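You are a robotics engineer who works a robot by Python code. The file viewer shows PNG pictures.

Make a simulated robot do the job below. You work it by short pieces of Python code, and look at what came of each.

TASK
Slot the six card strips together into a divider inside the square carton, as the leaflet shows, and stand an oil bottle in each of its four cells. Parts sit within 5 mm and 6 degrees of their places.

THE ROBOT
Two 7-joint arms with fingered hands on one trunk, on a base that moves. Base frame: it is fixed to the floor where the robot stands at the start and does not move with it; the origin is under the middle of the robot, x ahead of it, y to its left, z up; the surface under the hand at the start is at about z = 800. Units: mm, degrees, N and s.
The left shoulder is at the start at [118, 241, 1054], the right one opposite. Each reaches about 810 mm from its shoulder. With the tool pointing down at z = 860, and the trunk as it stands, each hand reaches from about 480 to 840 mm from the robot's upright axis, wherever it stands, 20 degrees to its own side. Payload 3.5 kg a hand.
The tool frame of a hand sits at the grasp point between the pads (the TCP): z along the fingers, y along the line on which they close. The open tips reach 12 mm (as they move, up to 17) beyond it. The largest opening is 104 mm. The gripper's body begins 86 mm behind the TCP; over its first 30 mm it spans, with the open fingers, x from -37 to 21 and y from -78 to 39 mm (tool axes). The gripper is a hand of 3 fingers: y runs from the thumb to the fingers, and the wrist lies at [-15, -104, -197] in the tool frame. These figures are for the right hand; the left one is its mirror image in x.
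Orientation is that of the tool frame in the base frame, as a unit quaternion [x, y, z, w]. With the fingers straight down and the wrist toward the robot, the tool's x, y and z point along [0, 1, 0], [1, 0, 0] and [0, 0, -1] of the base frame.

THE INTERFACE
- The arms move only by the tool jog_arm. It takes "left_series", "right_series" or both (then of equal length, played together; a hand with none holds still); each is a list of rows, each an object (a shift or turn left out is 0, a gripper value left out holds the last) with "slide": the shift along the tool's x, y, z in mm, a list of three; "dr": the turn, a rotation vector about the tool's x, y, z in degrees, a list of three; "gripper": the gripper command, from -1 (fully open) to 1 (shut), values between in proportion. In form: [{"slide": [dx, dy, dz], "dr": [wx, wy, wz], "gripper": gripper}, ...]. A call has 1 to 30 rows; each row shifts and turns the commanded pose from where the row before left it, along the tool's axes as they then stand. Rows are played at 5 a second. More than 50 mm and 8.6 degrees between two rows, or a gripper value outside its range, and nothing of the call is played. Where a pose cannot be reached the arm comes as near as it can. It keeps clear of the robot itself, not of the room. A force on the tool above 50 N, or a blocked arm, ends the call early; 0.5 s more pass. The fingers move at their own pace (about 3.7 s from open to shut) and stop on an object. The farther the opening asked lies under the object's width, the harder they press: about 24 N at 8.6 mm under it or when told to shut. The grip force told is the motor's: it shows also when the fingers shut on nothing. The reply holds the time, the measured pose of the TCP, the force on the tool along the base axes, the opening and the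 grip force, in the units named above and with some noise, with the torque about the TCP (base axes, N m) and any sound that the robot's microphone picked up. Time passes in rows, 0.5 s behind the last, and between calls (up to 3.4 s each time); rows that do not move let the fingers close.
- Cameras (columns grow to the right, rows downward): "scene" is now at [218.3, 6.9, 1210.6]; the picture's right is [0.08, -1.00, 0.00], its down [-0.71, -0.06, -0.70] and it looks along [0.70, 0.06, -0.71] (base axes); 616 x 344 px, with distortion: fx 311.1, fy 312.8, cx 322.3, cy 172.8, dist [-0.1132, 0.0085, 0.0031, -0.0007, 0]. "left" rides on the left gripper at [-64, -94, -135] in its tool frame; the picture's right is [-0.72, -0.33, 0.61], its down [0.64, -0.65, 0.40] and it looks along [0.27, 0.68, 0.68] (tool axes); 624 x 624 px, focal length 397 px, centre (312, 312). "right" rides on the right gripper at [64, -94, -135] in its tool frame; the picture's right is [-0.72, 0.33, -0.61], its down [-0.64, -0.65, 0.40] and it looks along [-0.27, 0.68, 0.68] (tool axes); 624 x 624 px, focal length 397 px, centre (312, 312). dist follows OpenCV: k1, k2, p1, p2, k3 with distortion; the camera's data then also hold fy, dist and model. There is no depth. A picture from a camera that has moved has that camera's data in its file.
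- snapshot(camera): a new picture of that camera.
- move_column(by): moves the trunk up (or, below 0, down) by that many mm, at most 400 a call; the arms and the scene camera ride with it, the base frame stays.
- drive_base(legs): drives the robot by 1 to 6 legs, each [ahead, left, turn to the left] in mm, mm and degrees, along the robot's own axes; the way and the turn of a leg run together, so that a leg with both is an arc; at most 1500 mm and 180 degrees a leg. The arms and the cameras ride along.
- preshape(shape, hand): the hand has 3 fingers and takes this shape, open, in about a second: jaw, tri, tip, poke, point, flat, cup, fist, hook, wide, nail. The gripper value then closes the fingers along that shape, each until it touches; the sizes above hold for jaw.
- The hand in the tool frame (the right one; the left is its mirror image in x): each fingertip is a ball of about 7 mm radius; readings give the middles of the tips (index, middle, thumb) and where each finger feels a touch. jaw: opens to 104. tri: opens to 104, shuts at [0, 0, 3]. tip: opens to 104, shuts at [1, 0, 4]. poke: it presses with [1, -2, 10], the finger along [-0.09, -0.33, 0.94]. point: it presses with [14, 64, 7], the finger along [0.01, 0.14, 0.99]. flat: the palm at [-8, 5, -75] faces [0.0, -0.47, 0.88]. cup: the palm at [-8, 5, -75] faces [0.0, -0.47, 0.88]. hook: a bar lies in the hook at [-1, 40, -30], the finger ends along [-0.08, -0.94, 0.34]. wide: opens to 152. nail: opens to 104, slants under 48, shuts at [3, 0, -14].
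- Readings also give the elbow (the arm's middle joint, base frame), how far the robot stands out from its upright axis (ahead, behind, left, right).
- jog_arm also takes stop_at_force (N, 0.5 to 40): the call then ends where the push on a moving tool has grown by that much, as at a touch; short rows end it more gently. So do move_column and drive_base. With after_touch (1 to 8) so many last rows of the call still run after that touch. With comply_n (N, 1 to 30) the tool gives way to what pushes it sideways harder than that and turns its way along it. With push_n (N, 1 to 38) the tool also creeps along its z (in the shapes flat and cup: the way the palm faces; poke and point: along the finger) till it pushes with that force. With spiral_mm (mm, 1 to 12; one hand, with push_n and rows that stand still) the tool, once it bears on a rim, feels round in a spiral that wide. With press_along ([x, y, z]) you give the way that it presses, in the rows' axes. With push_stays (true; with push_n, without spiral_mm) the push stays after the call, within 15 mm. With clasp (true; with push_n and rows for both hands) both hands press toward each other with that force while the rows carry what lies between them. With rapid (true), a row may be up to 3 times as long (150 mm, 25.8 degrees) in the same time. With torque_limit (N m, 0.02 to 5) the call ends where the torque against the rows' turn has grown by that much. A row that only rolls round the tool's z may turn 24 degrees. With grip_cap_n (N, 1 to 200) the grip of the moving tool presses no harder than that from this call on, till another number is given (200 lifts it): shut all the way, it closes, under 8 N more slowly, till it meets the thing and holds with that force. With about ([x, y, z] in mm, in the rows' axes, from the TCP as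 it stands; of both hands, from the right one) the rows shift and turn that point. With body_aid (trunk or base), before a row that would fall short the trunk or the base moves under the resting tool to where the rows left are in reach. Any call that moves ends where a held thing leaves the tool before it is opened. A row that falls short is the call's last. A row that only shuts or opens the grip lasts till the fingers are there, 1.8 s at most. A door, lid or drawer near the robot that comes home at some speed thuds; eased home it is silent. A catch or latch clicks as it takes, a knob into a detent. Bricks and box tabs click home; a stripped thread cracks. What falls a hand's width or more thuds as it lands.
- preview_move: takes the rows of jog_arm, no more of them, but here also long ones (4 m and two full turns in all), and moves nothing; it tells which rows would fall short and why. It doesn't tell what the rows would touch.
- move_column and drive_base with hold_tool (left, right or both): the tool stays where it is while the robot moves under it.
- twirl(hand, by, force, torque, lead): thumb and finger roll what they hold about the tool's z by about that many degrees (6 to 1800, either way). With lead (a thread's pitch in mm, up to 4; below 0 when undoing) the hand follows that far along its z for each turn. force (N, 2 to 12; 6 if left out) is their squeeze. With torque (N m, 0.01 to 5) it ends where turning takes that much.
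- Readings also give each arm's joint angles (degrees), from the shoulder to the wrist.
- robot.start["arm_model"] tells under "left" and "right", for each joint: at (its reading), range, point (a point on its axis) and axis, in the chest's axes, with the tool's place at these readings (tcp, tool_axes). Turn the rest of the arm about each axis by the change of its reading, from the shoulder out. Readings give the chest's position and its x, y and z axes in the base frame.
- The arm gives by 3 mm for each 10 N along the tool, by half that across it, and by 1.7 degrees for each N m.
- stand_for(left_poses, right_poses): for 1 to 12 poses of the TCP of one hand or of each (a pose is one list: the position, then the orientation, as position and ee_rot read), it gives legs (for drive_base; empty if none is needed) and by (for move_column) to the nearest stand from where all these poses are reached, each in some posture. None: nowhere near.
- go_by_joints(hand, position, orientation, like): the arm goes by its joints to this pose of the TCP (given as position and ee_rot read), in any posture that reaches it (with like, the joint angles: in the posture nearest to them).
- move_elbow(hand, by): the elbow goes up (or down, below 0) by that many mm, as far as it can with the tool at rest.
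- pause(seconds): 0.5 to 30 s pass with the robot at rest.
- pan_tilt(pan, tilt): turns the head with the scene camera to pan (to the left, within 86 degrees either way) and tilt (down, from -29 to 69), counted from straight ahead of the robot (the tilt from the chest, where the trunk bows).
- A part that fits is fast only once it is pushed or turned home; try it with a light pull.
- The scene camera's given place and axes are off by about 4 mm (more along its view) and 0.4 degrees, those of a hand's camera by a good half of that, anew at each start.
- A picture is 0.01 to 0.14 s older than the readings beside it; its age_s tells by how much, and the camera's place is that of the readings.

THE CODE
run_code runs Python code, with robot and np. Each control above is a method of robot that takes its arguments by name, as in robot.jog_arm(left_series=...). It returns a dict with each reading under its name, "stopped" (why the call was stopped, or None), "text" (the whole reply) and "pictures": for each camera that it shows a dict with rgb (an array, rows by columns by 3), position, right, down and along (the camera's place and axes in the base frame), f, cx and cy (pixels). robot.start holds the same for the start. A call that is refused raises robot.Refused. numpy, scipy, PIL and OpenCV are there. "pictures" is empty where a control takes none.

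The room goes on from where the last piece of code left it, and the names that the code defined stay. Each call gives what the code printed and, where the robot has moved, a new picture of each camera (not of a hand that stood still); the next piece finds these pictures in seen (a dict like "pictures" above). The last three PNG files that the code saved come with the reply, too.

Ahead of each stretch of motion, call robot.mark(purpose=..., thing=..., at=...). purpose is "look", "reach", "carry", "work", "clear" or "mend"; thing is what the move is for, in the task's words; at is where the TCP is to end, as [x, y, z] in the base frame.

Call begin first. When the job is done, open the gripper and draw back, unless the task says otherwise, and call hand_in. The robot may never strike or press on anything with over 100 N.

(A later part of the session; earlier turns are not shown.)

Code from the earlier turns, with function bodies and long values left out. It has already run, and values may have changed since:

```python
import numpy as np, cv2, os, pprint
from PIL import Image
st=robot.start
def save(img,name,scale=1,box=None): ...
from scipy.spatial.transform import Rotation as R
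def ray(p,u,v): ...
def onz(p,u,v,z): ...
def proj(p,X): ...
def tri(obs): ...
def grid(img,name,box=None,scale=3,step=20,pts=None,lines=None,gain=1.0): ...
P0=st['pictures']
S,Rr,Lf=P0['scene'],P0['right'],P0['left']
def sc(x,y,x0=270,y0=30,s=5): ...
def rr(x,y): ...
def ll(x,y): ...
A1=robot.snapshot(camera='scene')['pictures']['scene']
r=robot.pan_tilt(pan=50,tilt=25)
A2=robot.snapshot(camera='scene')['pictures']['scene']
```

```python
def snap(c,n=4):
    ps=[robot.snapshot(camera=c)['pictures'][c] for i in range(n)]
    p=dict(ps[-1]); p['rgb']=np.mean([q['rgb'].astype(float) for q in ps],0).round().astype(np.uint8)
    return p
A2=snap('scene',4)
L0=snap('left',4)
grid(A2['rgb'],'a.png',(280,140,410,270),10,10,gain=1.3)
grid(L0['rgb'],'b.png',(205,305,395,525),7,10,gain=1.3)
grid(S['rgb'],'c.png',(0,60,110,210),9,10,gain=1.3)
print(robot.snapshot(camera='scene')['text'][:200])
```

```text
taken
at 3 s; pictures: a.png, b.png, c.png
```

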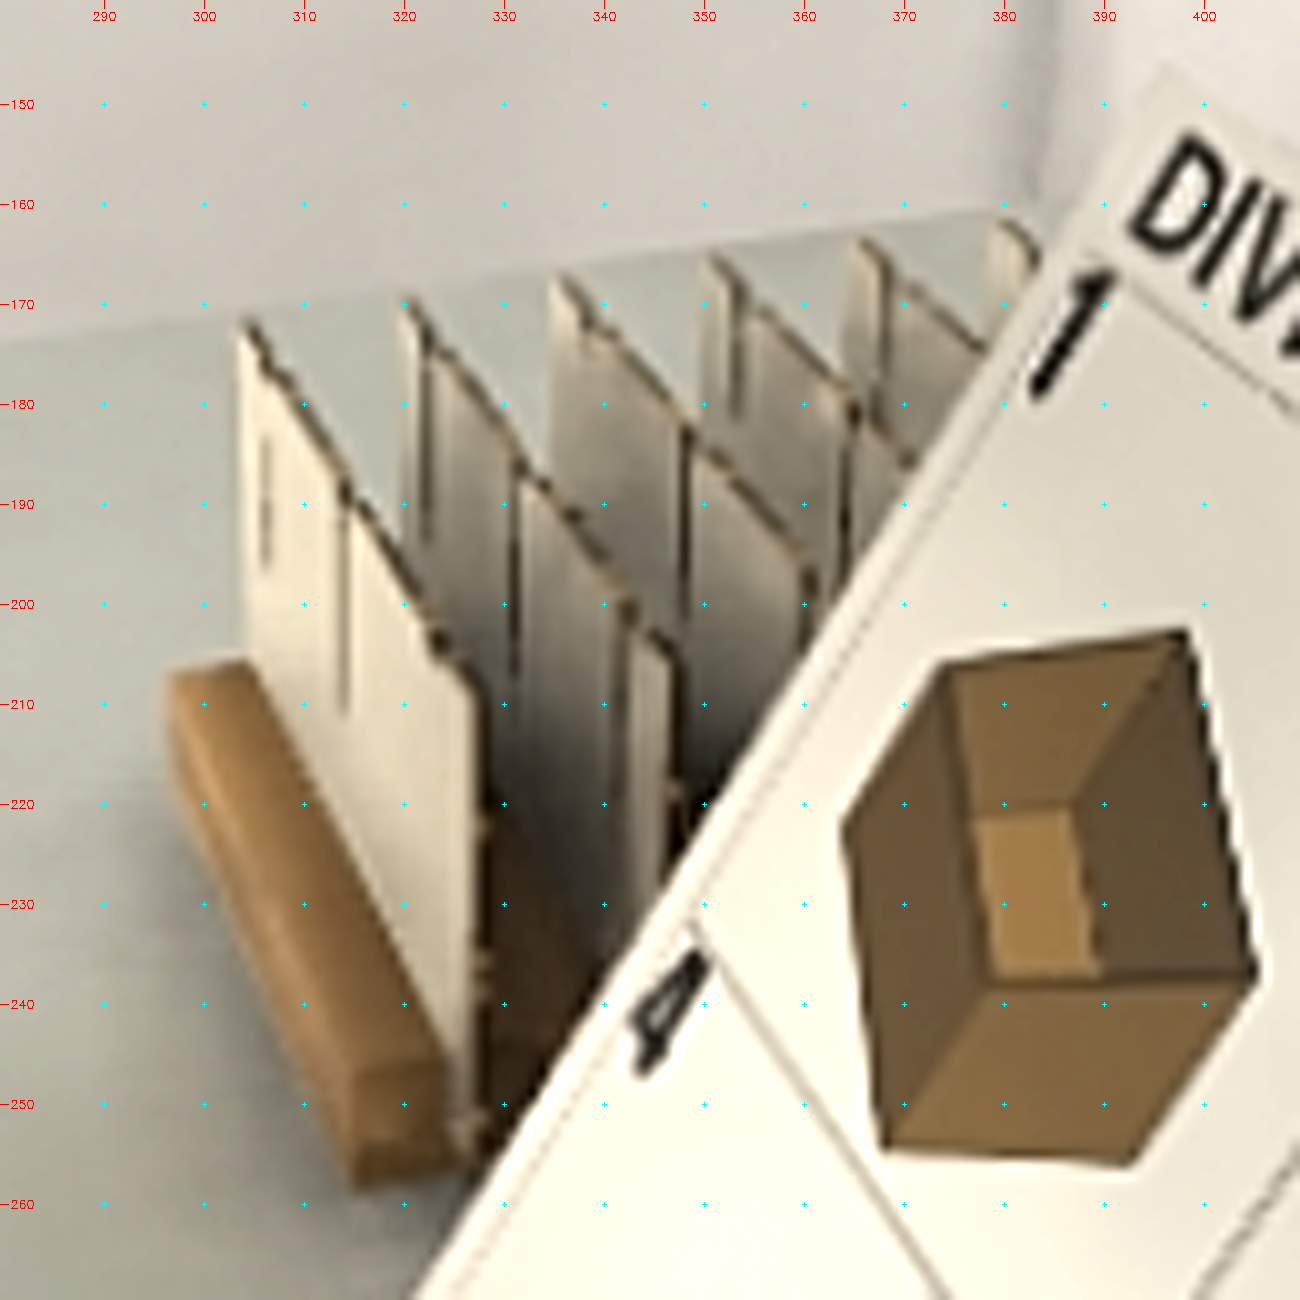

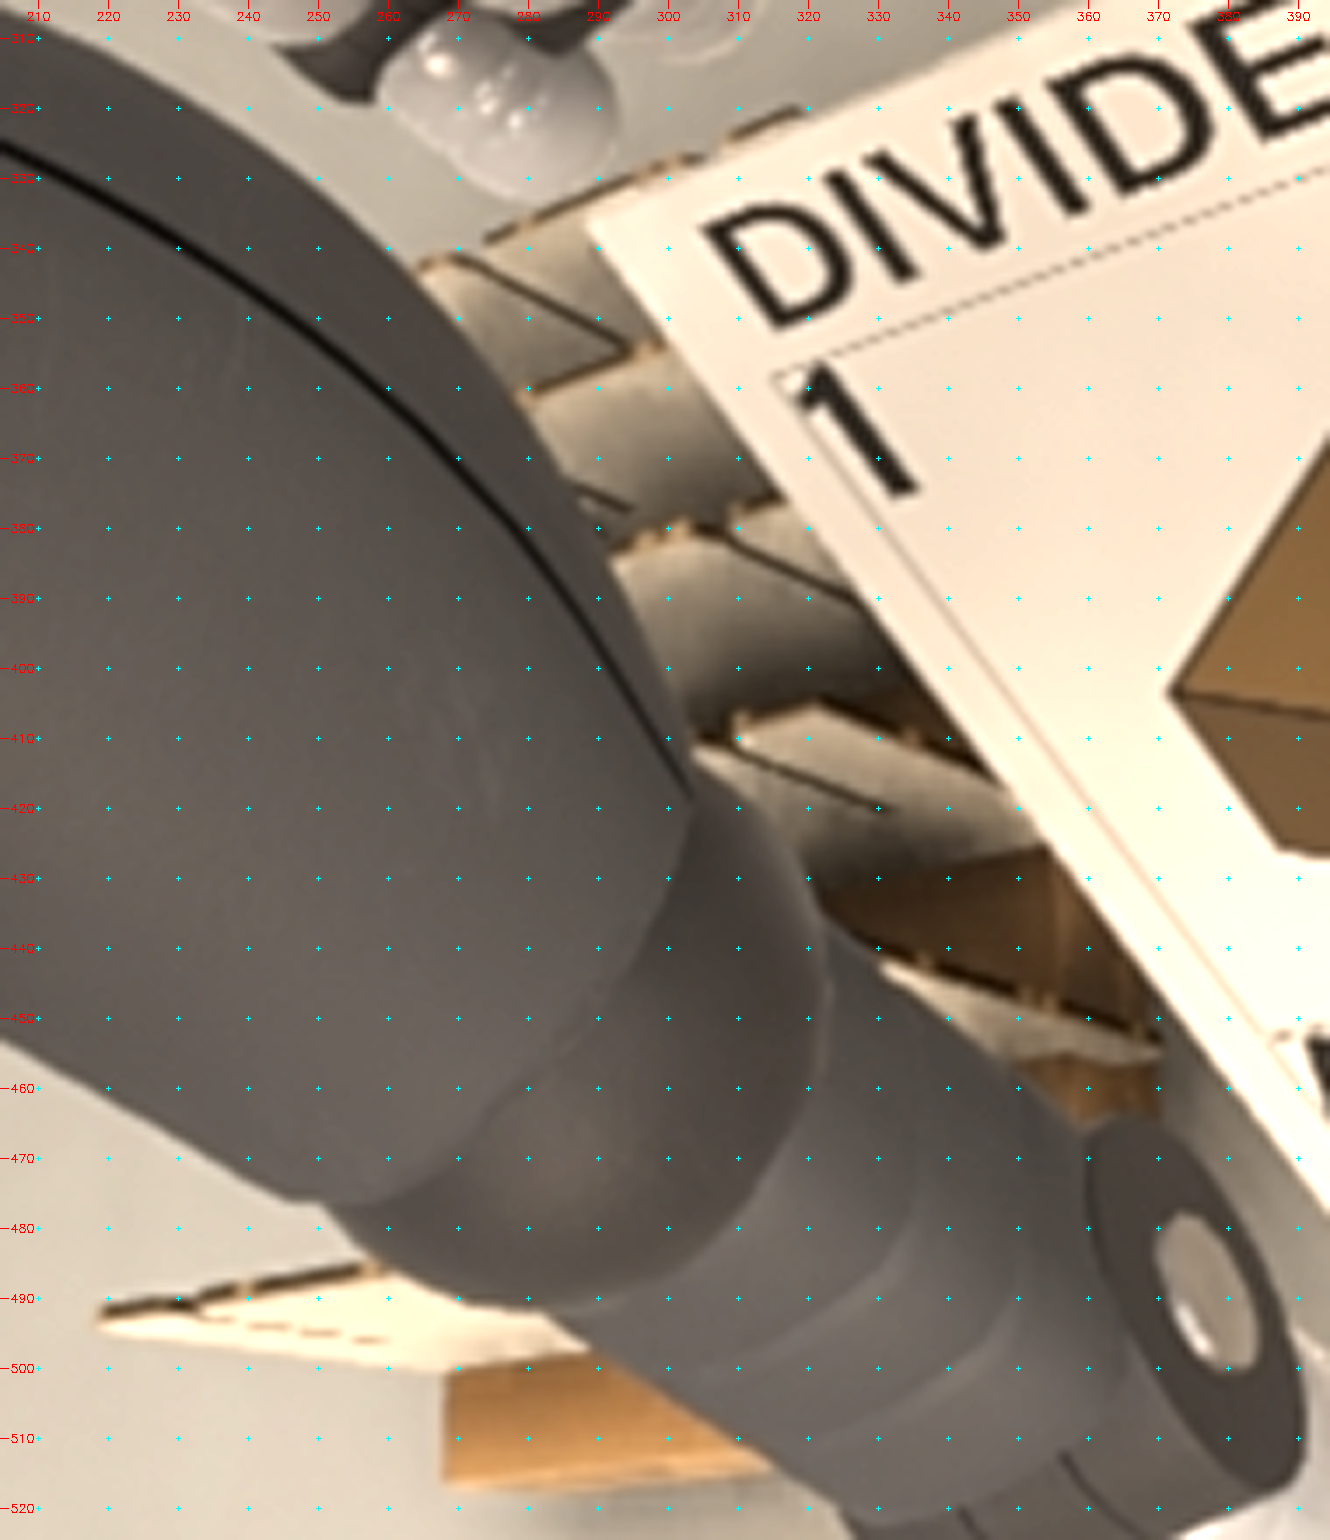

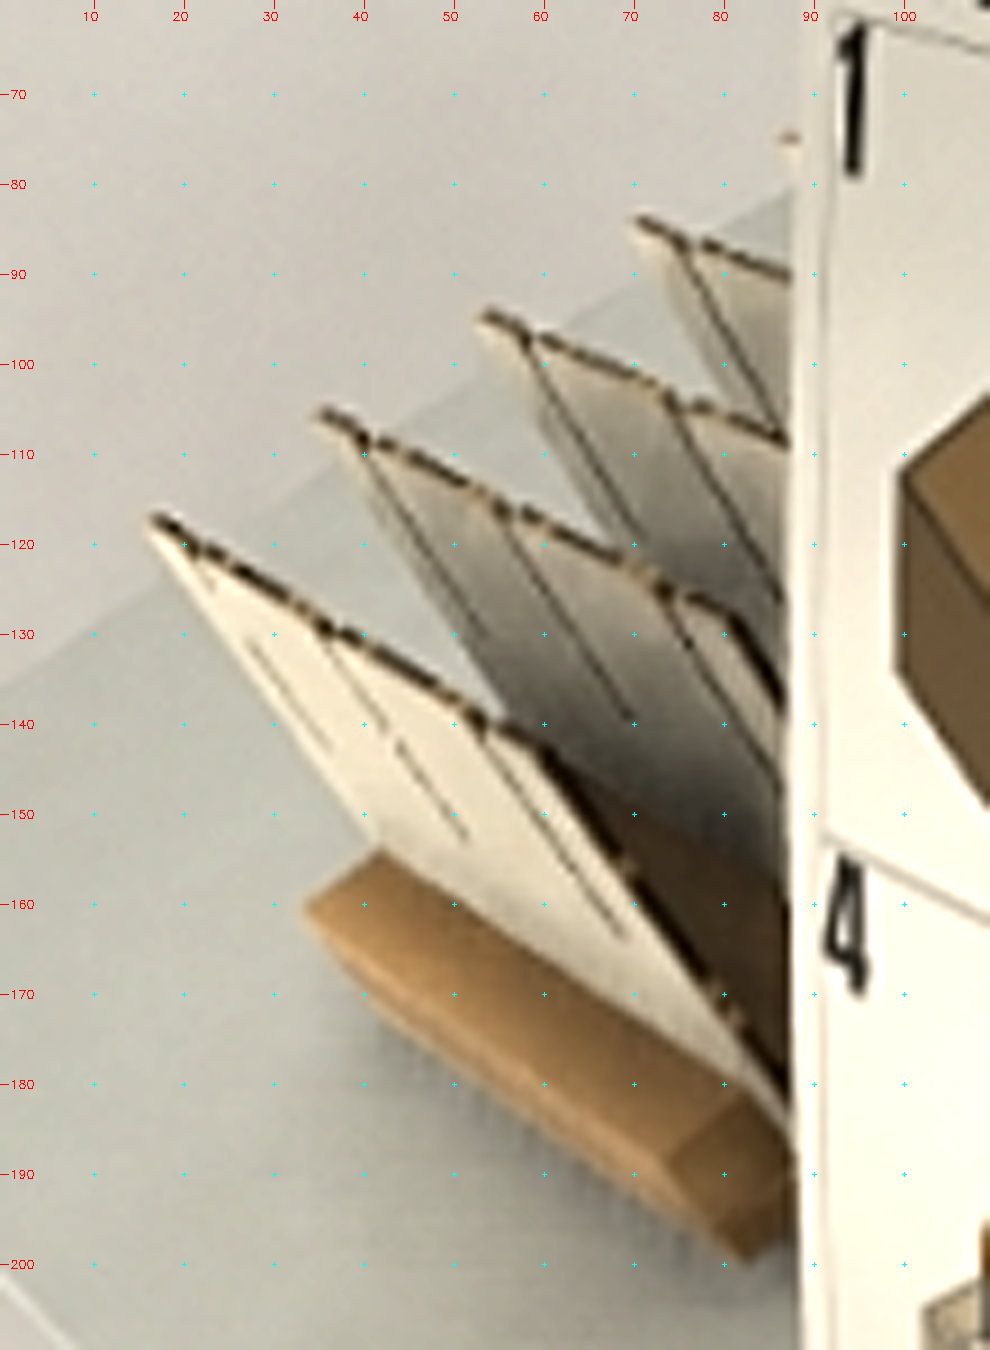

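```python
R0=snap('right',6); L0=snap('left',6); A2=snap('scene',6)
grid(R0['rgb'],'a.png',(140,220,400,490),5,20,gain=1.7)
print('TL',*tri([(S,*sc(272,113,0,0,3)),(Lf,*ll(388,410)),(A2,396,146.5)]))
# leaflet plane
TL=np.array([580.9,349.7,1069.7]); BL=onz(S,*sc(272,695,0,0,3),815); TR=onz(S,*sc(1207,334,0,0,3),1069.7)
print(TL,BL,TR,np.linalg.norm(TR-TL),np.linalg.norm(BL-TL))
def rectify(p,O,ex,ey,w,h,s):
    gx,gy=np.meshgrid(np.arange(int(w*s))/s,np.arange(int(h*s))/s)
    X=O+gx[...,None]*ex+gy[...,None]*ey
    uv=proj(p,X.reshape(-1,3)).reshape(gx.shape+(2,)).astype(np.float32)
    return cv2.remap(p['rgb'],uv[...,0],uv[...,1],cv2.INTER_CUBIC)
ex=(TR-TL)/np.linalg.norm(TR-TL); ey=(BL-TL)/np.linalg.norm(BL-TL)
Image.fromarray(rectify(S,TL,ex,ey,430,310,4)).save('b.png')
Image.fromarray(rectify(L0,TL,ex,ey,300,310,4)).save('c.png')
```

```text
TL [ 579.8  348.4 1071.8] [1.8, 2.9, 2.1]
[ 580.9  349.7 1069.7] [445.2 399.7 815. ] [ 430.8  -39.2 1069.7] 416.85629617314885 292.8872428209546
at 3 s; pictures: a.png, b.png, c.png
```

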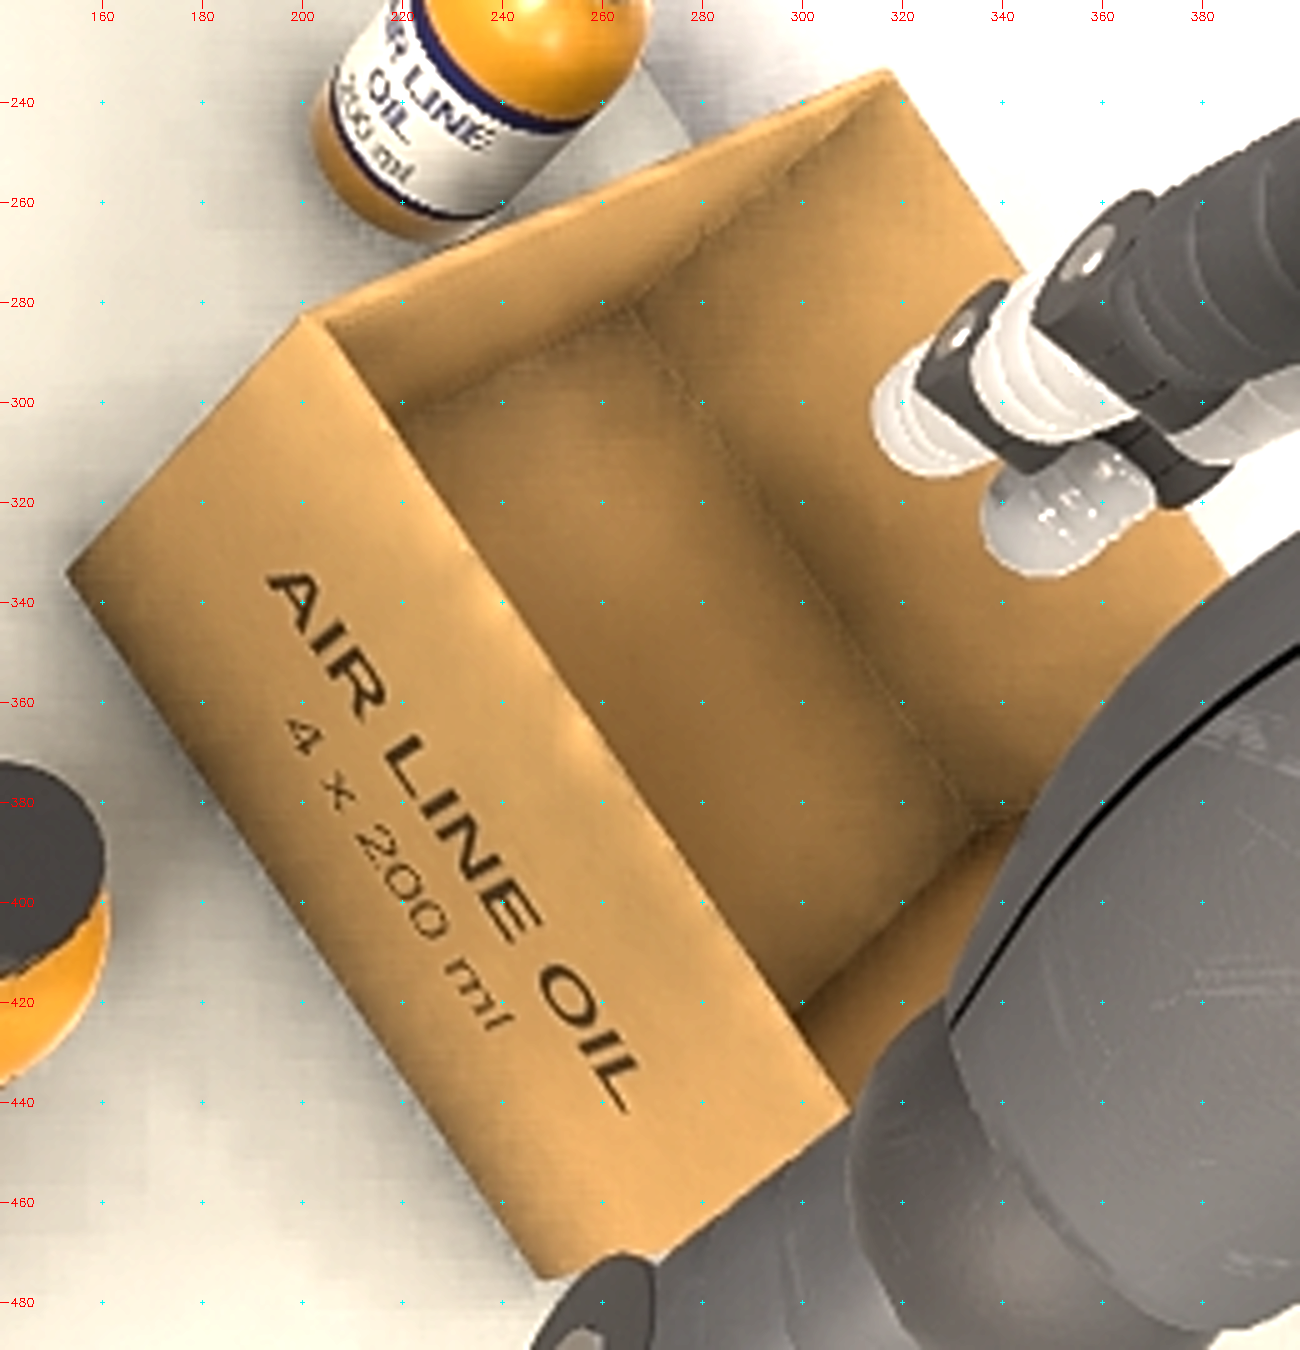

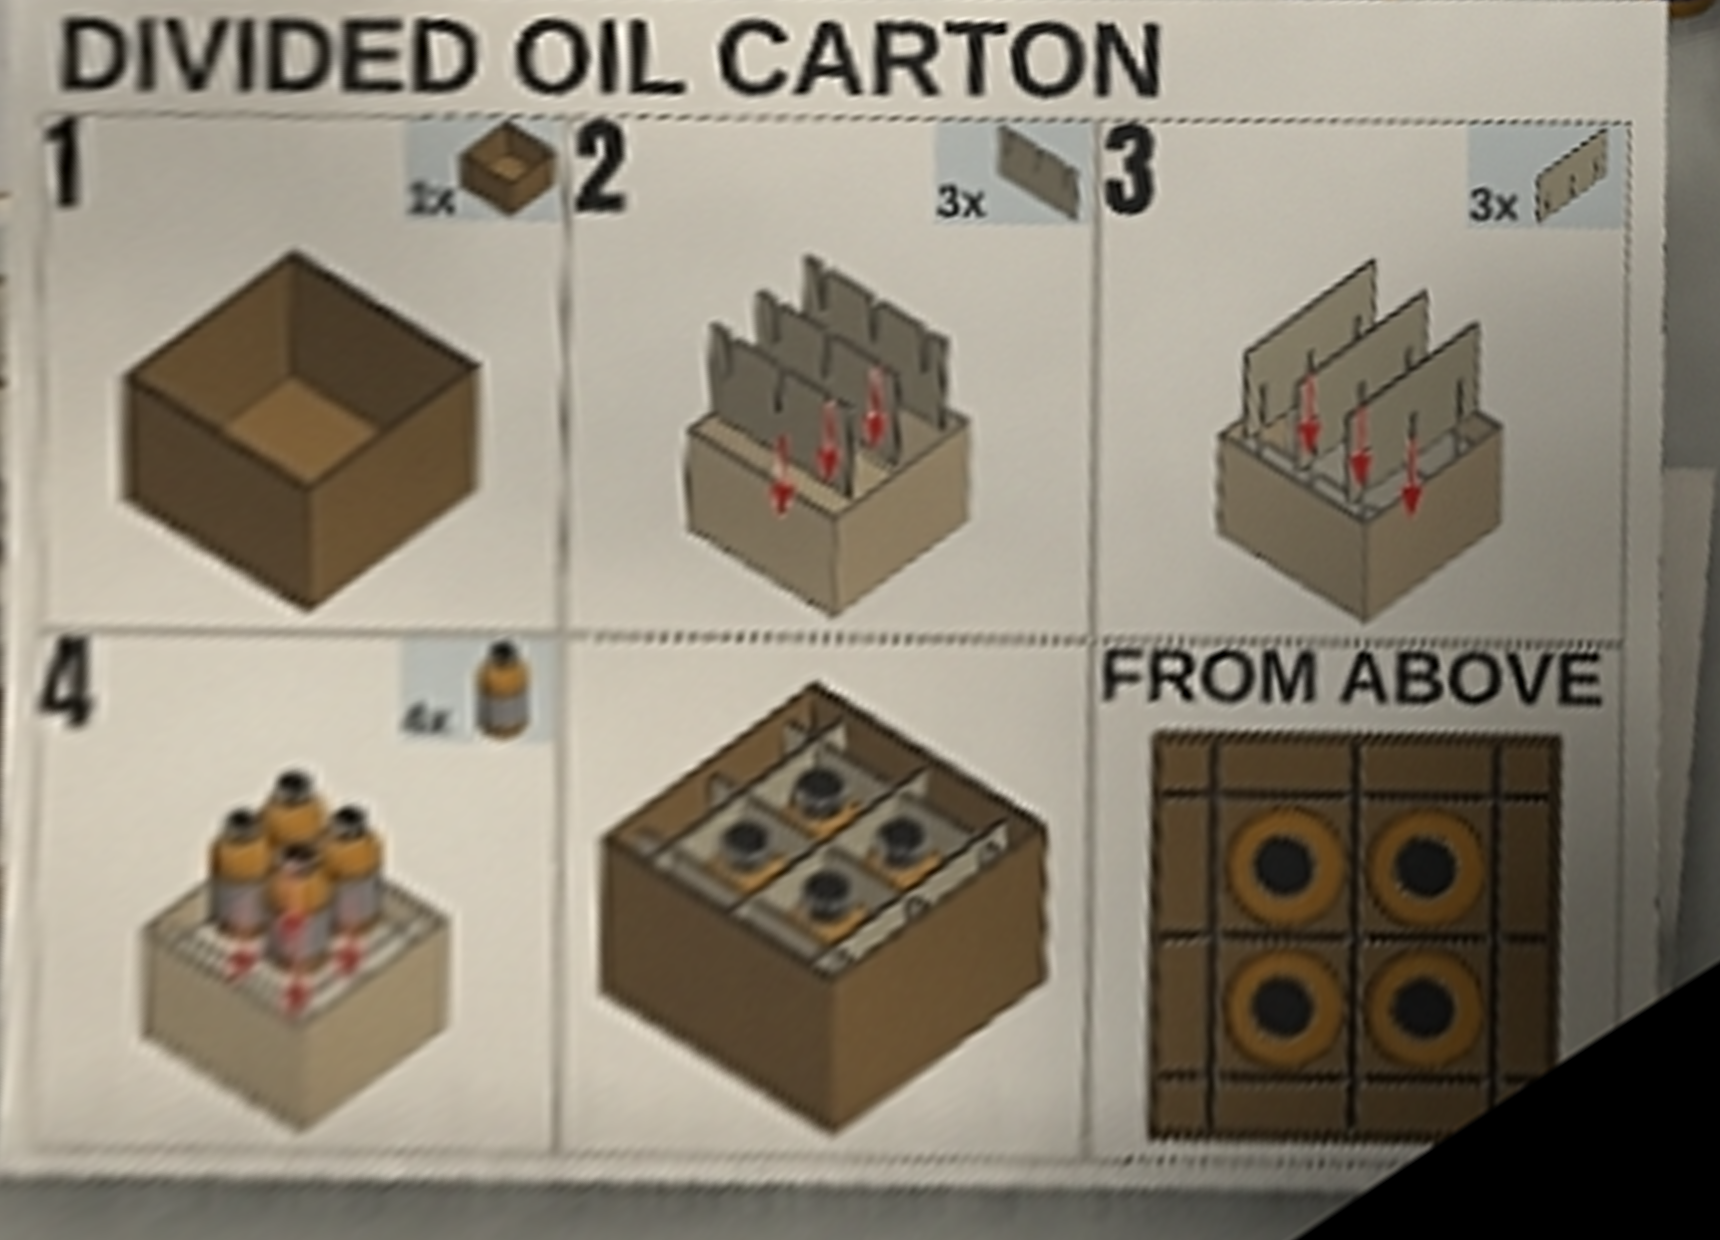

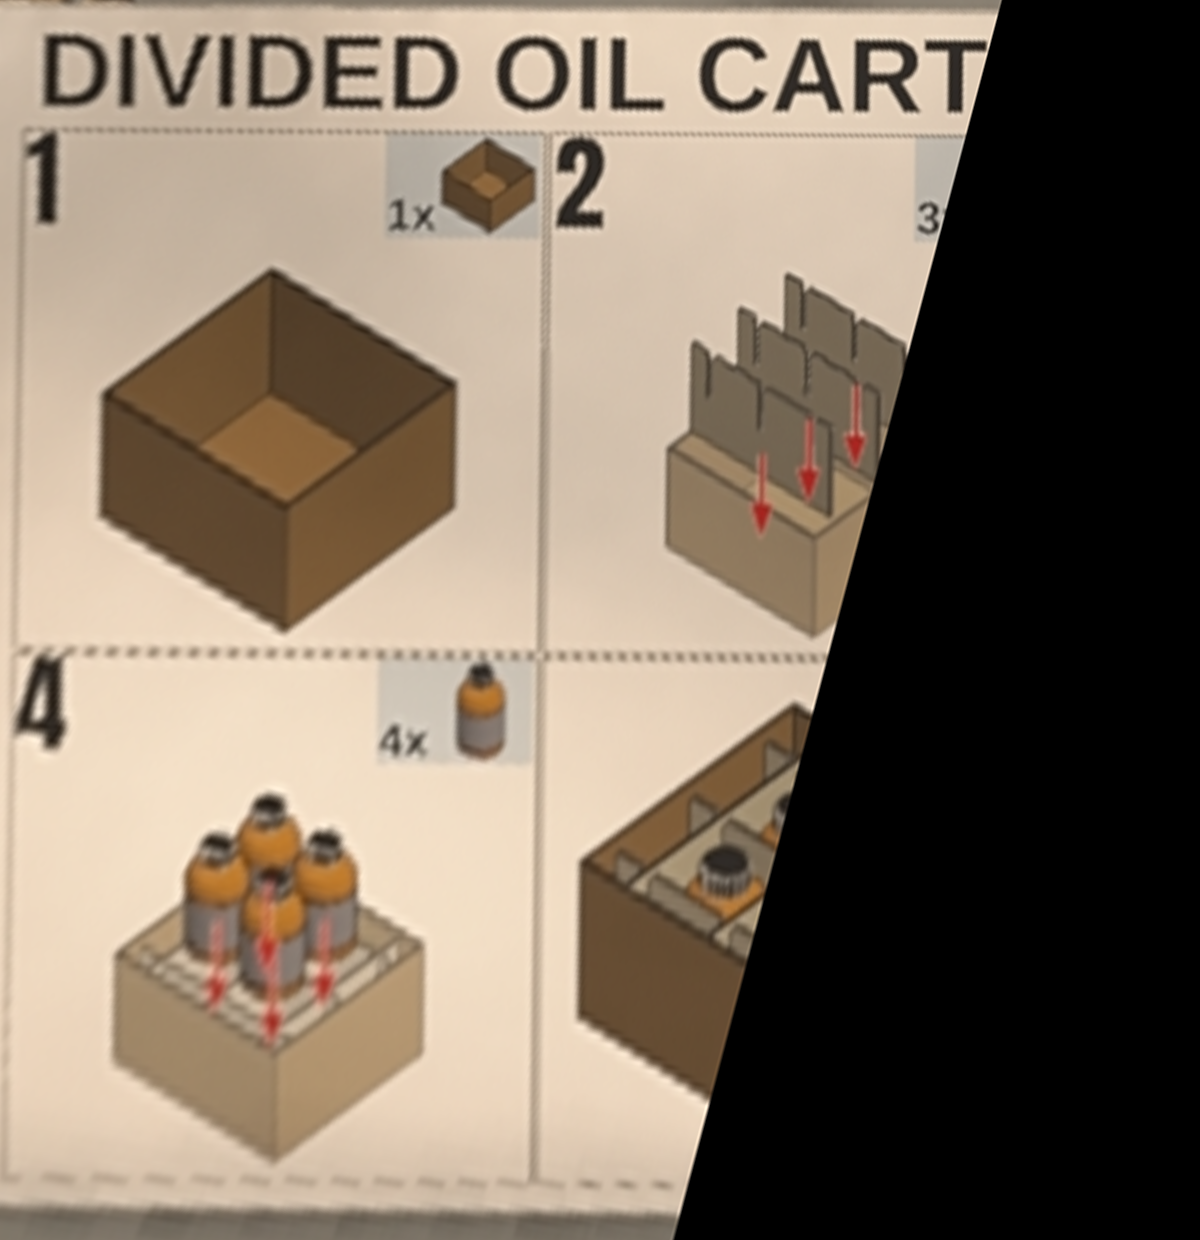

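```python
robot.mark(purpose="look",thing="room between the robot and the bench",at=st['right_position'])
r=robot.pan_tilt(pan=-80,tilt=69)
A3=snap('scene',3)
print(r['head pan, tilt'],A3['position'],A3['along']*100)
grid(A3['rgb'],'a.png',None,3,20,gain=1.3)
```

```text
[-80.0, 68.8] [ 146.5  -55.5 1182.1] [  6.3 -35.6 -93.2]
at 6 s; pictures: scene, a.png
```

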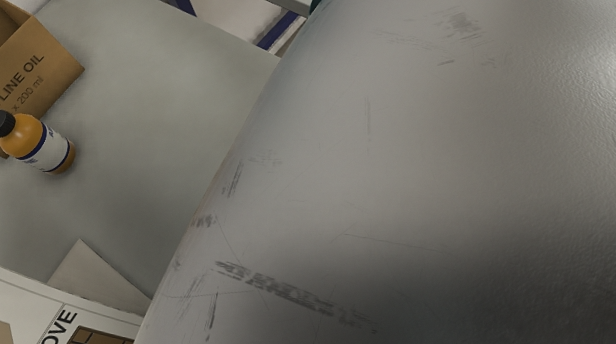

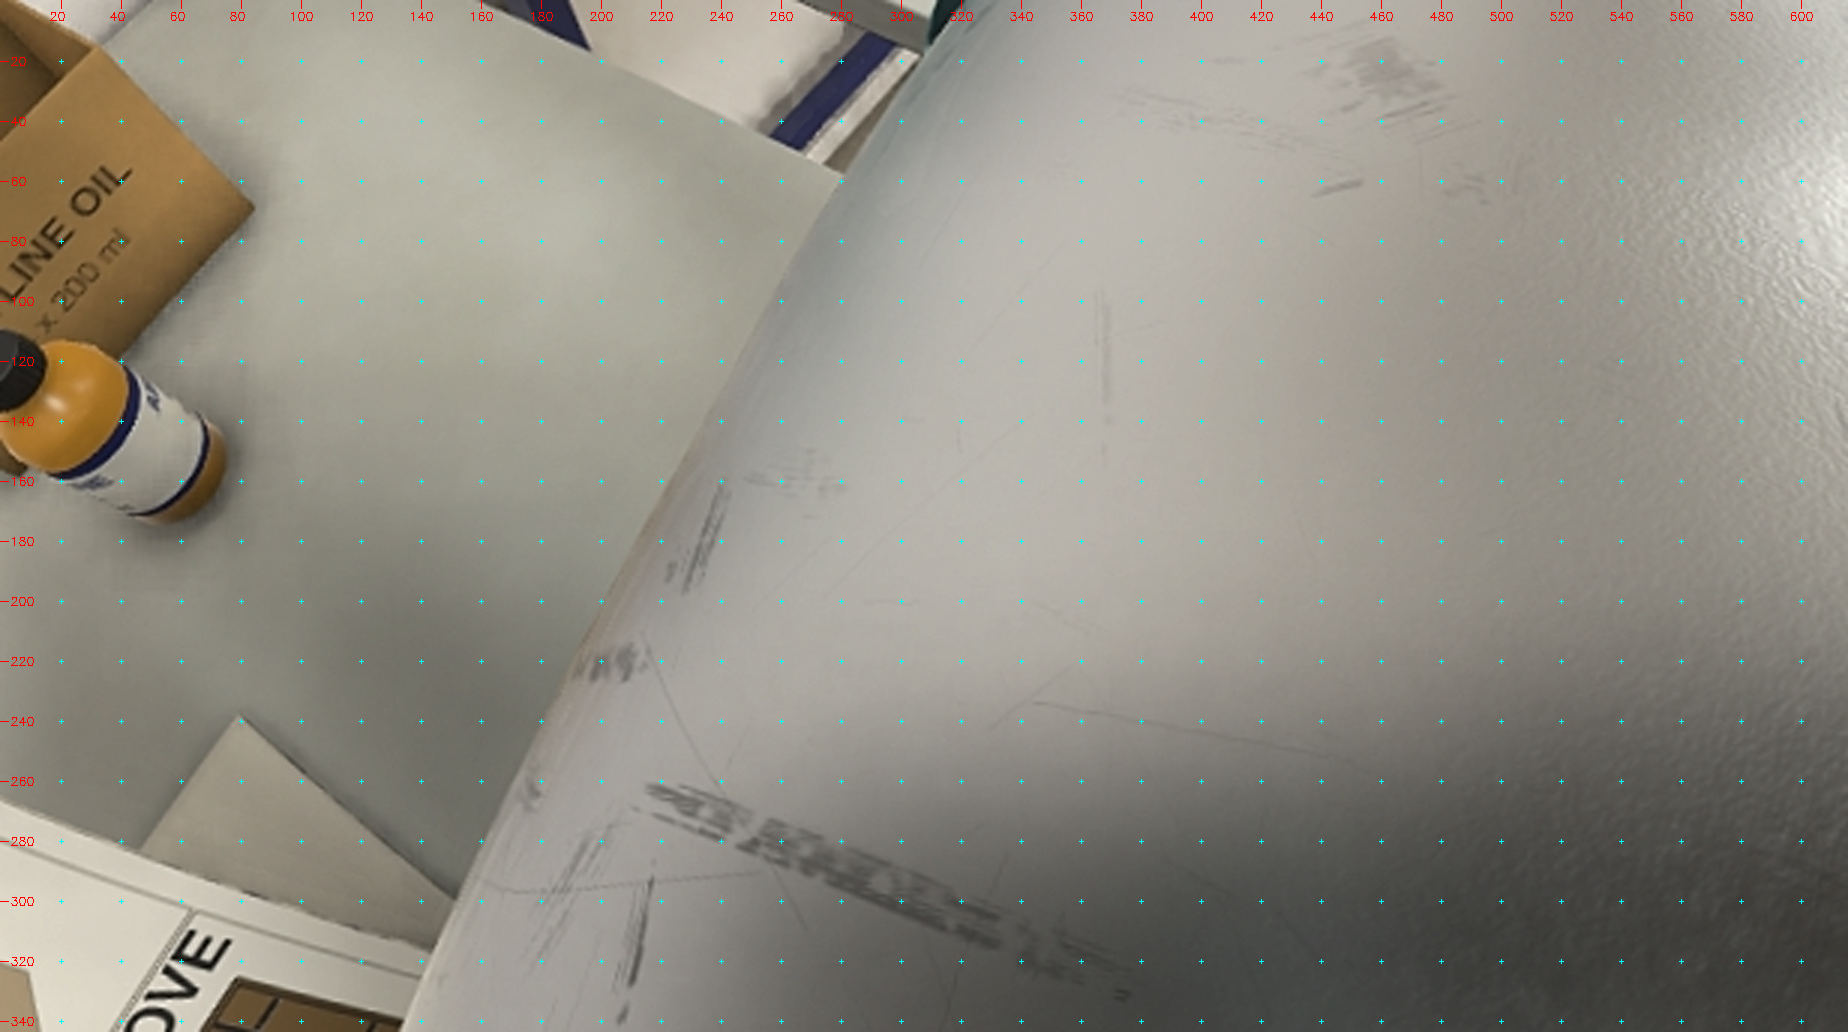

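```python
AM=st['arm_model']
cur=dict(r)
def fk_chest(h,q,full=False):
    m=AM[h]; Rm=np.eye(3); t=np.zeros(3); pts=[];axs=[]
    for i in range(7):
        a=np.array(m['axis'][i]); a=a/np.linalg.norm(a); p=np.array(m['point'][i])
        pts.append(Rm@p+t); axs.append(Rm@a)
        th=np.radians(q[i]-m['at'][i]); K=np.array([[0,-a[2],a[1]],[a[2],0,-a[0]],[-a[1],a[0],0]])
        Ri=np.eye(3)+np.sin(th)*K+(1-np.cos(th))*K@K
        t=Rm@(p-Ri@p)+t; Rm=Rm@Ri
    P=Rm@np.array(m['tcp'])+t; T=Rm@np.array(m['tool_axes']).T
    return (P,T,np.array(pts),np.array(axs)) if full else (P,T)
def chest(r): return np.array(r['chest position']),np.array(r['chest axes']).T
for h in('left','right'):
    P,T=fk_chest(h,AM[h]['at']); c,C=chest(cur); print(C@P+c,cur[h+'_position'])
ang=np.radians(-21.2)
U=np.array([np.cos(ang),np.sin(ang),0]);V=np.array([-np.sin(ang),np.cos(ang),0]);Z=np.array([0,0,1.])
def W(u,v,z): return u*U+v*V+z*Z
def T_(X): X=np.array(X); return np.array([X@U,X@V,X@Z]).T
def frame(y,z):
    z=np.array(z,float);z/=np.linalg.norm(z);y=np.array(y,float);y-=z*(y@z);y/=np.linalg.norm(y)
    return np.stack([np.cross(y,z),y,z],1)
def pose(p,M): return [float(x) for x in p]+[float(x) for x in R.from_matrix(M).as_quat()]
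MU=frame(U,-Z); MV=frame(V,-Z)
tests={
 'L rack1-3':dict(left_poses=[pose(W(u,680,z),MU) for u in(326,420) for z in(920,1000)]),
 'L rack1-6':dict(left_poses=[pose(W(u,680,z),MU) for u in(326,550) for z in(920,1000)]),
 'L carton':dict(left_poses=[pose(W(u,40,z),MU) for u in(685,810) for z in(920,1060)]),
 'L both':dict(left_poses=[pose(W(u,40,z),MU) for u in(685,810) for z in(920,1060)]+[pose(W(u,680,z),MU) for u in(326,420) for z in(920,1000)]),
 'R carton U':dict(right_poses=[pose(W(u,10,z),MU) for u in(685,810) for z in(920,1060)]),
 'R carton V':dict(right_poses=[pose(W(748,v,z),MV) for v in(-40,86) for z in(920,1060)]),
 'high':dict(left_poses=[pose([800,280,1500],frame([1,0,0],-Z))]),
}
for k,v in tests.items():
    try:
        o=robot.stand_for(**v); print(k,o['text'])
    except Exception as e: print(k,'ERR',e)
```

```text
[ 441.2  292.6 1166. ] [441.2, 293.4, 1166.7]
[ 532.7 -195.2 1075.3] [533.3, -194.1, 1074.6]
L rack1-3 legs: [[75.0, 75.0, 0.0]]
by: 100.0
L rack1-6 legs: [[150.0, 150.0, 0.0]]
by: 100.0
L carton legs: [[75.0, 0.0, 0.0], [0.0, 0.0, -60.0]]
by: 100.0
L both legs: [[75.0, 75.0, 0.0], [0.0, 0.0, -60.0]]
by: 100.0
R carton U legs: [[75.0, 0.0, 0.0], [0.0, 0.0, 15.0]]
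by: 100.0
R carton V legs: [[75.0, 0.0, 0.0], [0.0, 0.0, 30.0]]
by: 100.0
high legs: [[75.0, 75.0, 0.0], [0.0, 0.0, -60.0]]
by: 500.0
at 6 s; pictures: scene
```

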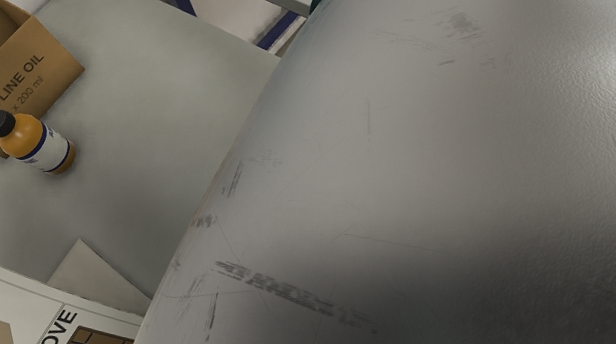

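```python
def ik(h,p,M,ch,q0,iters=60,margin=2.0,wnull=0.0):
    c,C=ch; pc=C.T@(np.array(p)-c); Mc=C.T@M
    lo,hi=np.array(AM[h]['range']).T; lo=lo+margin;hi=hi-margin
    q=np.clip(np.array(q0,float),lo,hi)
    for it in range(iters):
        P,T,pts,axs=fk_chest(h,q,True)
        E=Mc@T.T; er=R.from_matrix(E).as_rotvec()
        e=np.r_[(pc-P),er*250]
        if np.linalg.norm(e)<0.3: break
        J=np.vstack([np.cross(axs,P-pts).T,axs.T*250])
        if np.linalg.norm(e)>120: e=e*120/np.linalg.norm(e)
        free=np.ones(7,bool)
        for k in range(3):
            Jf=J*free
            dq=np.degrees(Jf.T@np.linalg.solve(Jf@Jf.T+100*np.eye(6),e))
            bad=((q<=lo+1e-6)&(dq<0))|((q>=hi-1e-6)&(dq>0))
            if not (bad&free).any(): break
            free&=~bad
        q=np.clip(q+dq,lo,hi)
    P,T,pts,axs=fk_chest(h,q,True)
    err=np.linalg.norm(np.r_[(pc-P),R.from_matrix(Mc@T.T).as_rotvec()*250])
    return q,err,(C@pts.T).T+c
for q4 in (2,10,20,30,40,60,90,120,144):
    q=list(AM['left']['at']);q[3]=q4
    P,T,pts,axs=fk_chest('left',q,True); print(q4,np.linalg.norm(pts[5]-pts[1]))
for h in('left','right'):
    P,T,pts,axs=fk_chest(h,[0,0,0,0,0,0,0],True); print(h,P,T*100,pts,axs*100,sep='\n')
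```

```text
2 580.9639897695672
10 582.8539517501459
20 581.229730759544
30 575.1890461307145
40 564.7780966190895
60 531.1968632751569
90 451.08967571665954
120 340.38543683076375
144 234.93792336092122
left
[ -15.1  225.5 -800.5]
[[  0.   79.9 -60.2]
 [100.    0.    0. ]
 [  0.  -60.2 -79.9]]
[[  20.   173.5    0. ]
 [  20.   240.5    0. ]
 [  20.   240.5  -90.5]
 [  48.7  240.5 -301.6]
 [  20.   240.5 -390.7]
 [  20.1  240.6 -580. ]
 [  20.1  240.5 -635.2]]
[[   0. -100.    0.]
 [ 100.    0.   -0.]
 [   0.   -0.  100.]
 [  -0. -100.    0.]
 [  -0.   -0.  100.]
 [  -0. -100.   -0.]
 [  -0.   -0.  100.]]
right
[ -15.2 -225.4 -800.4]
[[  0.   79.9 -60.2]
 [100.   -0.    0. ]
 [  0.  -60.2 -79.9]]
[[  20.  -173.5    0. ]
 [  20.  -240.5    0. ]
 [  20.  -240.5  -90.5]
 [  48.8 -240.5 -301.6]
 [  20.1 -240.5 -390.7]
 [  20.1 -240.5 -580. ]
 [  20.1 -240.5 -635. ]]
[[   0. -100.    0.]
 [-100.    0.   -0.]
 [   0.    0. -100.]
 [  -0. -100.   -0.]
 [   0.   -0. -100.]
 [  -0. -100.    0.]
 [   0.    0. -100.]]
at 6 s; pictures: none, as the robot has not moved
```

```python
import time
t0=time.time()
MX=frame([1,0,0],-Z)
for z in (920,1000,1100,1250):
    lo,hi=640,880
    for k in range(5):
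        m=(lo+hi)/2
        o=robot.stand_for(right_poses=[pose([m,-226,z],MX)])
        if o.get('legs')==[]: lo=m; best=o['by']
        else: hi=m
    print(z,lo,hi,best,time.time()-t0)
```

```text
920 707.5 715.0 -100.0 1.8520500659942627
1000 670.0 677.5 0.0 3.844771385192871
1100 640 647.5 0.0 5.674752473831177
1250 640 647.5 0.0 7.629936218261719
at 6 s; pictures: scene
```

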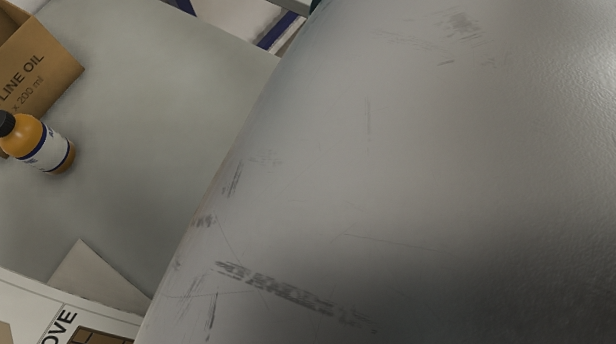

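```python
def getpose(h,r=None):
    r=r or cur
    return np.array(r[h+'_position'],float),R.from_quat(r[h+'_ee_rot']).as_matrix()
def relrow(p0,M0,p1,M1):
    return {'slide':[float(x) for x in M0.T@(np.array(p1)-p0)],'dr':[float(x) for x in R.from_matrix(M0.T@M1).as_rotvec(degrees=True)]}
def prev(h,wps):
    p,M=getpose(h);rows=[]
    for p1,M1 in wps:
        rows.append(relrow(p,M,p1,M1));p,M=np.array(p1,float),M1
    return robot.preview_move(**{h+'_series':rows})
for tgt in ([760,-226,920],[790,-226,920],[830,-226,920],[880,-226,920],[740,-226,1060],[780,-226,1060],[720,-226,1200],[690,-226,1400],[720,-226,1400],[760,-226,1400]):
    o=prev('right',[(tgt,MX)]); print(tgt,o['text'])
print(o.keys())
```

```text
[760, -226, 920] every row is in reach
right fingertips at the last pose, as now bent (base frame): [[817.0, -220.0, 918.0], [818.0, -237.0, 917.0], [700.0, -226.0, 919.0]]
[790, -226, 920] every row is in reach
right fingertips at the last pose, as now bent (base frame): [[847.0, -220.0, 918.0], [848.0, -237.0, 917.0], [730.0, -226.0, 919.0]]
[830, -226, 920] right hand would fall short: row 1 (row 1: the arm is stretched; short by 35.0 mm and 0.0 degrees; the last pose is in reach with the trunk moved by -150.0 mm; with body_aid the robot looks for a place from which the rows are in reach)
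right fingertips at the last pose, as now bent (base frame): [[887.0, -220.0, 918.0], [888.0, -237.0, 917.0], [770.0, -226.0, 919.0]]
[880, -226, 920] right hand would fall short: row 1 (row 1: the arm is stretched; short by 93.0 mm and 0.0 degrees; no clear posture reaches the last pose from here; it does with the base 100.0 mm ahead and 0.0 to the left and the trunk moved by -150.0; with body_aid the robot looks for a place from which the rows are in reach)
right fingertips at the last pose, as now bent (base frame): [[937.0, -220.0, 917.0], [938.0, -237.0, 917.0], [820.0, -226.0, 919.0]]
[740, -226, 1060] every row is in reach
right fingertips at the last pose, as now bent (base frame): [[797.0, -220.0, 1058.0], [798.0, -237.0, 1057.0], [680.0, -226.0, 1059.0]]
[780, -226, 1060] right hand would fall short: row 1 (row 1: the arm is stretched; short by 14.0 mm and 0.0 degrees; no clear posture reaches the last pose from here; it does with the base 100.0 mm ahead and 0.0 to the left; it does with the tool turned by [0.0, -15.0, 0.0] degrees about the base axes; with body_aid the robot looks for a place from which the rows are in reach)
right fingertips at the last pose, as now bent (base frame): [[837.0, -220.0, 1058.0], [838.0, -237.0, 1057.0], [720.0, -226.0, 1059.0]]
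[720, -226, 1200] right hand would fall short: row 1 (row 1: the arm is stretched; short by 25.0 mm and 0.0 degrees; the last pose is in reach with the trunk moved by 150.0 mm; with body_aid the robot looks for a place from which the rows are in reach)
right fingertips at the last pose, as now bent (base frame): [[778.0, -220.0, 1198.0], [779.0, -237.0, 1197.0], [661.0, -226.0, 1199.0]]
[690, -226, 1400] right hand would fall short: row 1 (row 1: the arm is stretched; short by 142.0 mm and 0.0 degrees; the last pose is in reach with the trunk moved by 400.0 mm; with body_aid the robot looks for a place from which the rows are in reach)
right fingertips at the last pose, as now bent (base frame): [[748.0, -219.0, 1398.0], [749.0, -236.0, 1397.0], [631.0, -226.0, 1399.0]]
[720, -226, 1400] right hand would fall short: row 1 (row 1: the arm is stretched; short by 161.0 mm and 0.0 degrees; no clear posture reaches the last pose from here; it does with the base 100.0 mm ahead and 0.0 to the left and the trunk moved by 300.0; with body_aid the robot looks for a place from which the rows are in reach)
right fingertips at the last pose, as now bent (base frame): [[778.0, -219.0, 1398.0], [779.0, -236.0, 1397.0], [661.0, -226.0, 1399.0]]
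[760, -226, 1400] right hand would fall short: row 1 (row 1: the arm is stretched; short by 187.0 mm and 0.0 degrees; no clear posture reaches the last pose from here; it does with the base 200.0 mm ahead and 0.0 to the left and the trunk moved by 300.0; with body_aid the robot looks for a place from which the rows are in reach)
right fingertips at the last pose, as now bent (base frame): [[818.0, -219.0, 1398.0], [819.0, -236.0, 1397.0], [701.0, -226.0, 1399.0]]
dict_keys(['stopped', 'text', 'right hand would fall short', 'right fingertips at the last pose, as now bent (base frame)', 'pictures'])
at 6 s; pictures: scene
```

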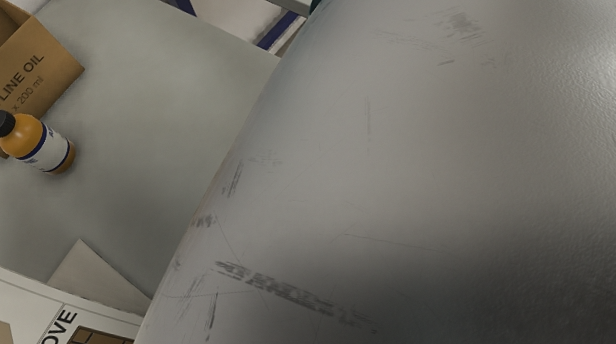

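```python
Mh=frame([0.8,0,-0.6],[-0.6,0,-0.8])
for z in (800,700,600,500,420):
  for x in (420,330,260,200,150):
    wps=[([450,-330,850],MX),([x,-330,z],Mh)]+[([x,y,z],Mh) for y in (-250,-200,-150,-100,-50,0)]
    o=prev('right',wps); print(z,x,o['text'].split('\n')[0][:190])
```

```text
800 420 every row is in reach
800 330 every row is in reach
800 260 right hand would fall short: row 2, 3, 4, 5, 6, 7, 8 (row 2: joint 4 at its end (1 is at the shoulder); short by 130.0 mm and 24.0 degrees; the last pose is in reach with the trunk moved by 
800 200 right hand would fall short: row 2, 3, 4, 5, 6, 7, 8 (row 2: joint 4 at its end (1 is at the shoulder); short by 214.0 mm and 31.0 degrees; the last pose is in reach with the trunk moved by 
800 150 right hand would fall short: row 2, 3, 4, 5, 6, 7, 8 (row 2: joint 4 at its end (1 is at the shoulder); short by 269.0 mm and 33.0 degrees; the last pose is in reach with the trunk moved by 
700 420 every row is in reach
700 330 every row is in reach
700 260 right hand would fall short: row 2, 3, 4, 5, 6, 7, 8 (row 2: joint 4 at its end (1 is at the shoulder); short by 123.0 mm and 18.0 degrees; another posture of the arm reaches the last pose; 
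700 200 right hand would fall short: row 2, 3, 4, 5, 6, 7, 8 (row 2: joint 4 at its end (1 is at the shoulder); short by 240.0 mm and 30.0 degrees; the last pose is in reach with the trunk moved by 
700 150 right hand would fall short: row 2, 3, 4, 5, 6, 7, 8 (row 2: joint 4 at its end (1 is at the shoulder); short by 295.0 mm and 33.0 degrees; no clear posture reaches the last pose from here; 
600 420 every row is in reach
600 330 every row is in reach
600 260 every row is in reach
600 200 right hand would fall short: row 2, 8 (row 2: joint 4 at its end (1 is at the shoulder); short by 278.0 mm and 29.0 degrees; the last pose is in reach with the trunk moved by 50.0 mm; with b
600 150 right hand would fall short: row 2, 3, 4, 5, 6, 7, 8 (row 2: joint 4 at its end (1 is at the shoulder); short by 340.0 mm and 32.0 degrees; no clear posture reaches the last pose from here; 
500 420 every row is in reach
500 330 every row is in reach
500 260 every row is in reach
500 200 right hand would fall short: row 6, 7, 8 (row 6: the arm would meet the robot's body; short by 18.0 mm and 0.0 degrees; no clear posture reaches the last pose from here; it does with the bas
500 150 right hand would fall short: row 2, 5, 6, 7, 8 (row 2: joint 4 at its end (1 is at the shoulder); short by 393.0 mm and 31.0 degrees; no clear posture reaches the last pose from here; it doe
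420 420 every row is in reach
420 330 every row is in reach
420 260 every row is in reach
420 200 right hand would fall short: row 6, 7, 8 (row 6: the arm would meet the robot's body; short by 18.0 mm and 0.0 degrees; no clear posture reaches the last pose from here; it does with the bas
420 150 right hand would fall short: row 5, 6, 7, 8 (row 5: the arm would meet the robot's body; short by 12.0 mm and 0.0 degrees; no clear posture reaches the last pose from here; it does with the
at 6 s; pictures: scene
```

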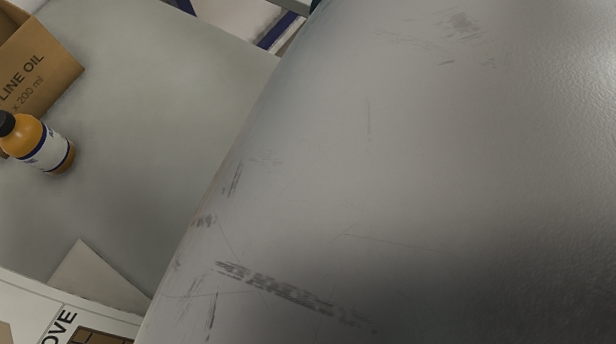

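```python
import re
def probe(z,y,M,x0=330,x1=110):
    xs=np.arange(x0,x1,-10)
    wps=[([480,-330,850],MX),([420,-200,z],M),([400,y,z],M)]+[([x,y,z],M) for x in xs]
    o=prev('right',wps); t=o['text'].split('\n')[0]
    m=re.search(r'\(row (\d+): ([^;]*); short by ([\d.]+)',t)
    if not m: return None,t
    i=int(m.group(1))-4
    if i<0: return None,t[:150]
    return xs[i]+float(m.group(3)),m.group(2)
for z in (500,600,700,760,810,860):
  for y in (0,-60,-110):
    print(z,y,probe(z,y,Mh),probe(z,y,frame([1,0,0],[0,0.7,-0.7])))
```

```text
500 0 (np.float64(242.0), "the arm would meet the robot's body") (np.float64(252.0), "the arm would meet the robot's body")
500 -60 (np.float64(232.0), "the arm would meet the robot's body") (np.float64(242.0), "the arm would meet the robot's body")
500 -110 (np.float64(206.0), "the arm would meet the robot's body") (np.float64(218.0), "the arm would meet the robot's body")
600 0 (np.float64(201.0), "the arm would meet the robot's body") (np.float64(234.0), "the arm would meet the robot's body")
600 -60 (np.float64(187.0), "the arm would meet the robot's body") (np.float64(200.0), "the arm would meet the robot's body")
600 -110 (np.float64(170.0), "the arm would meet the robot's body") (np.float64(164.0), "the arm would meet the robot's body")
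700 0 (np.float64(235.0), "the arm would meet the robot's body") (np.float64(326.0), "the arm would meet the robot's body")
700 -60 (np.float64(233.0), "the arm would meet the robot's body") (np.float64(296.0), "the arm would meet the robot's body")
700 -110 (np.float64(241.0), 'joint 4 at its end (1 is at the shoulder)') (np.float64(290.0), 'joint 4 at its end (1 is at the shoulder)')
760 0 (np.float64(237.0), "the arm would meet the robot's body") (np.float64(371.0), 'joint 4 at its end (1 is at the shoulder)')
760 -60 (np.float64(244.0), "the arm would meet the robot's body") (np.float64(393.0), 'joint 4 at its end (1 is at the shoulder)')
760 -110 (np.float64(276.0), 'joint 4 at its end (1 is at the shoulder)') (np.float64(395.0), 'joint 4 at its end (1 is at the shoulder)')
810 0 (np.float64(269.0), "the arm would meet the robot's body") (None, 'right hand would fall short: row 3, 4, 5, 6, 7, 8, 9, 10, 11, 12, 13, 14, 15, 16, 17, 18, 19, 20, 21, 22, 23, 24, 25 (row 3: joint 4 at its end (1 is ')
810 -60 (np.float64(259.0), "the arm would meet the robot's body") (None, 'right hand would fall short: row 3, 4, 5, 6, 7, 8, 9, 10, 11, 12, 13, 14, 15, 16, 17, 18, 19, 20, 21, 22, 23, 24, 25 (row 3: joint 4 at its end (1 is ')
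810 -110 (np.float64(288.0), 'joint 4 at its end (1 is at the shoulder)') (None, 'right hand would fall short: row 3, 4, 5, 6, 7, 8, 9, 10, 11, 12, 13, 14, 15, 16, 17, 18, 19, 20, 21, 22, 23, 24, 25 (row 3: joint 4 at its end (1 is ')
860 0 (np.float64(288.0), "the arm would meet the robot's body") (None, 'right hand would fall short: row 3, 4, 5, 6, 7, 8, 9, 10, 11, 12, 13, 14, 15, 16, 17, 18, 19, 20, 21, 22, 23, 24, 25 (row 3: joint 4 at its end (1 is ')
860 -60 (np.float64(280.0), "the arm would meet the robot's body") (None, 'right hand would fall short: row 3, 4, 5, 6, 7, 8, 9, 10, 11, 12, 13, 14, 15, 16, 17, 18, 19, 20, 21, 22, 23, 24, 25 (row 3: joint 4 at its end (1 is ')
860 -110 (np.float64(287.0), 'joint 4 at its end (1 is at the shoulder)') (None, 'right hand would fall short: row 3, 4, 5, 6, 7, 8, 9, 10, 11, 12, 13, 14, 15, 16, 17, 18, 19, 20, 21, 22, 23, 24, 25 (row 3: joint 4 at its end (1 is ')
at 6 s; pictures: scene
```

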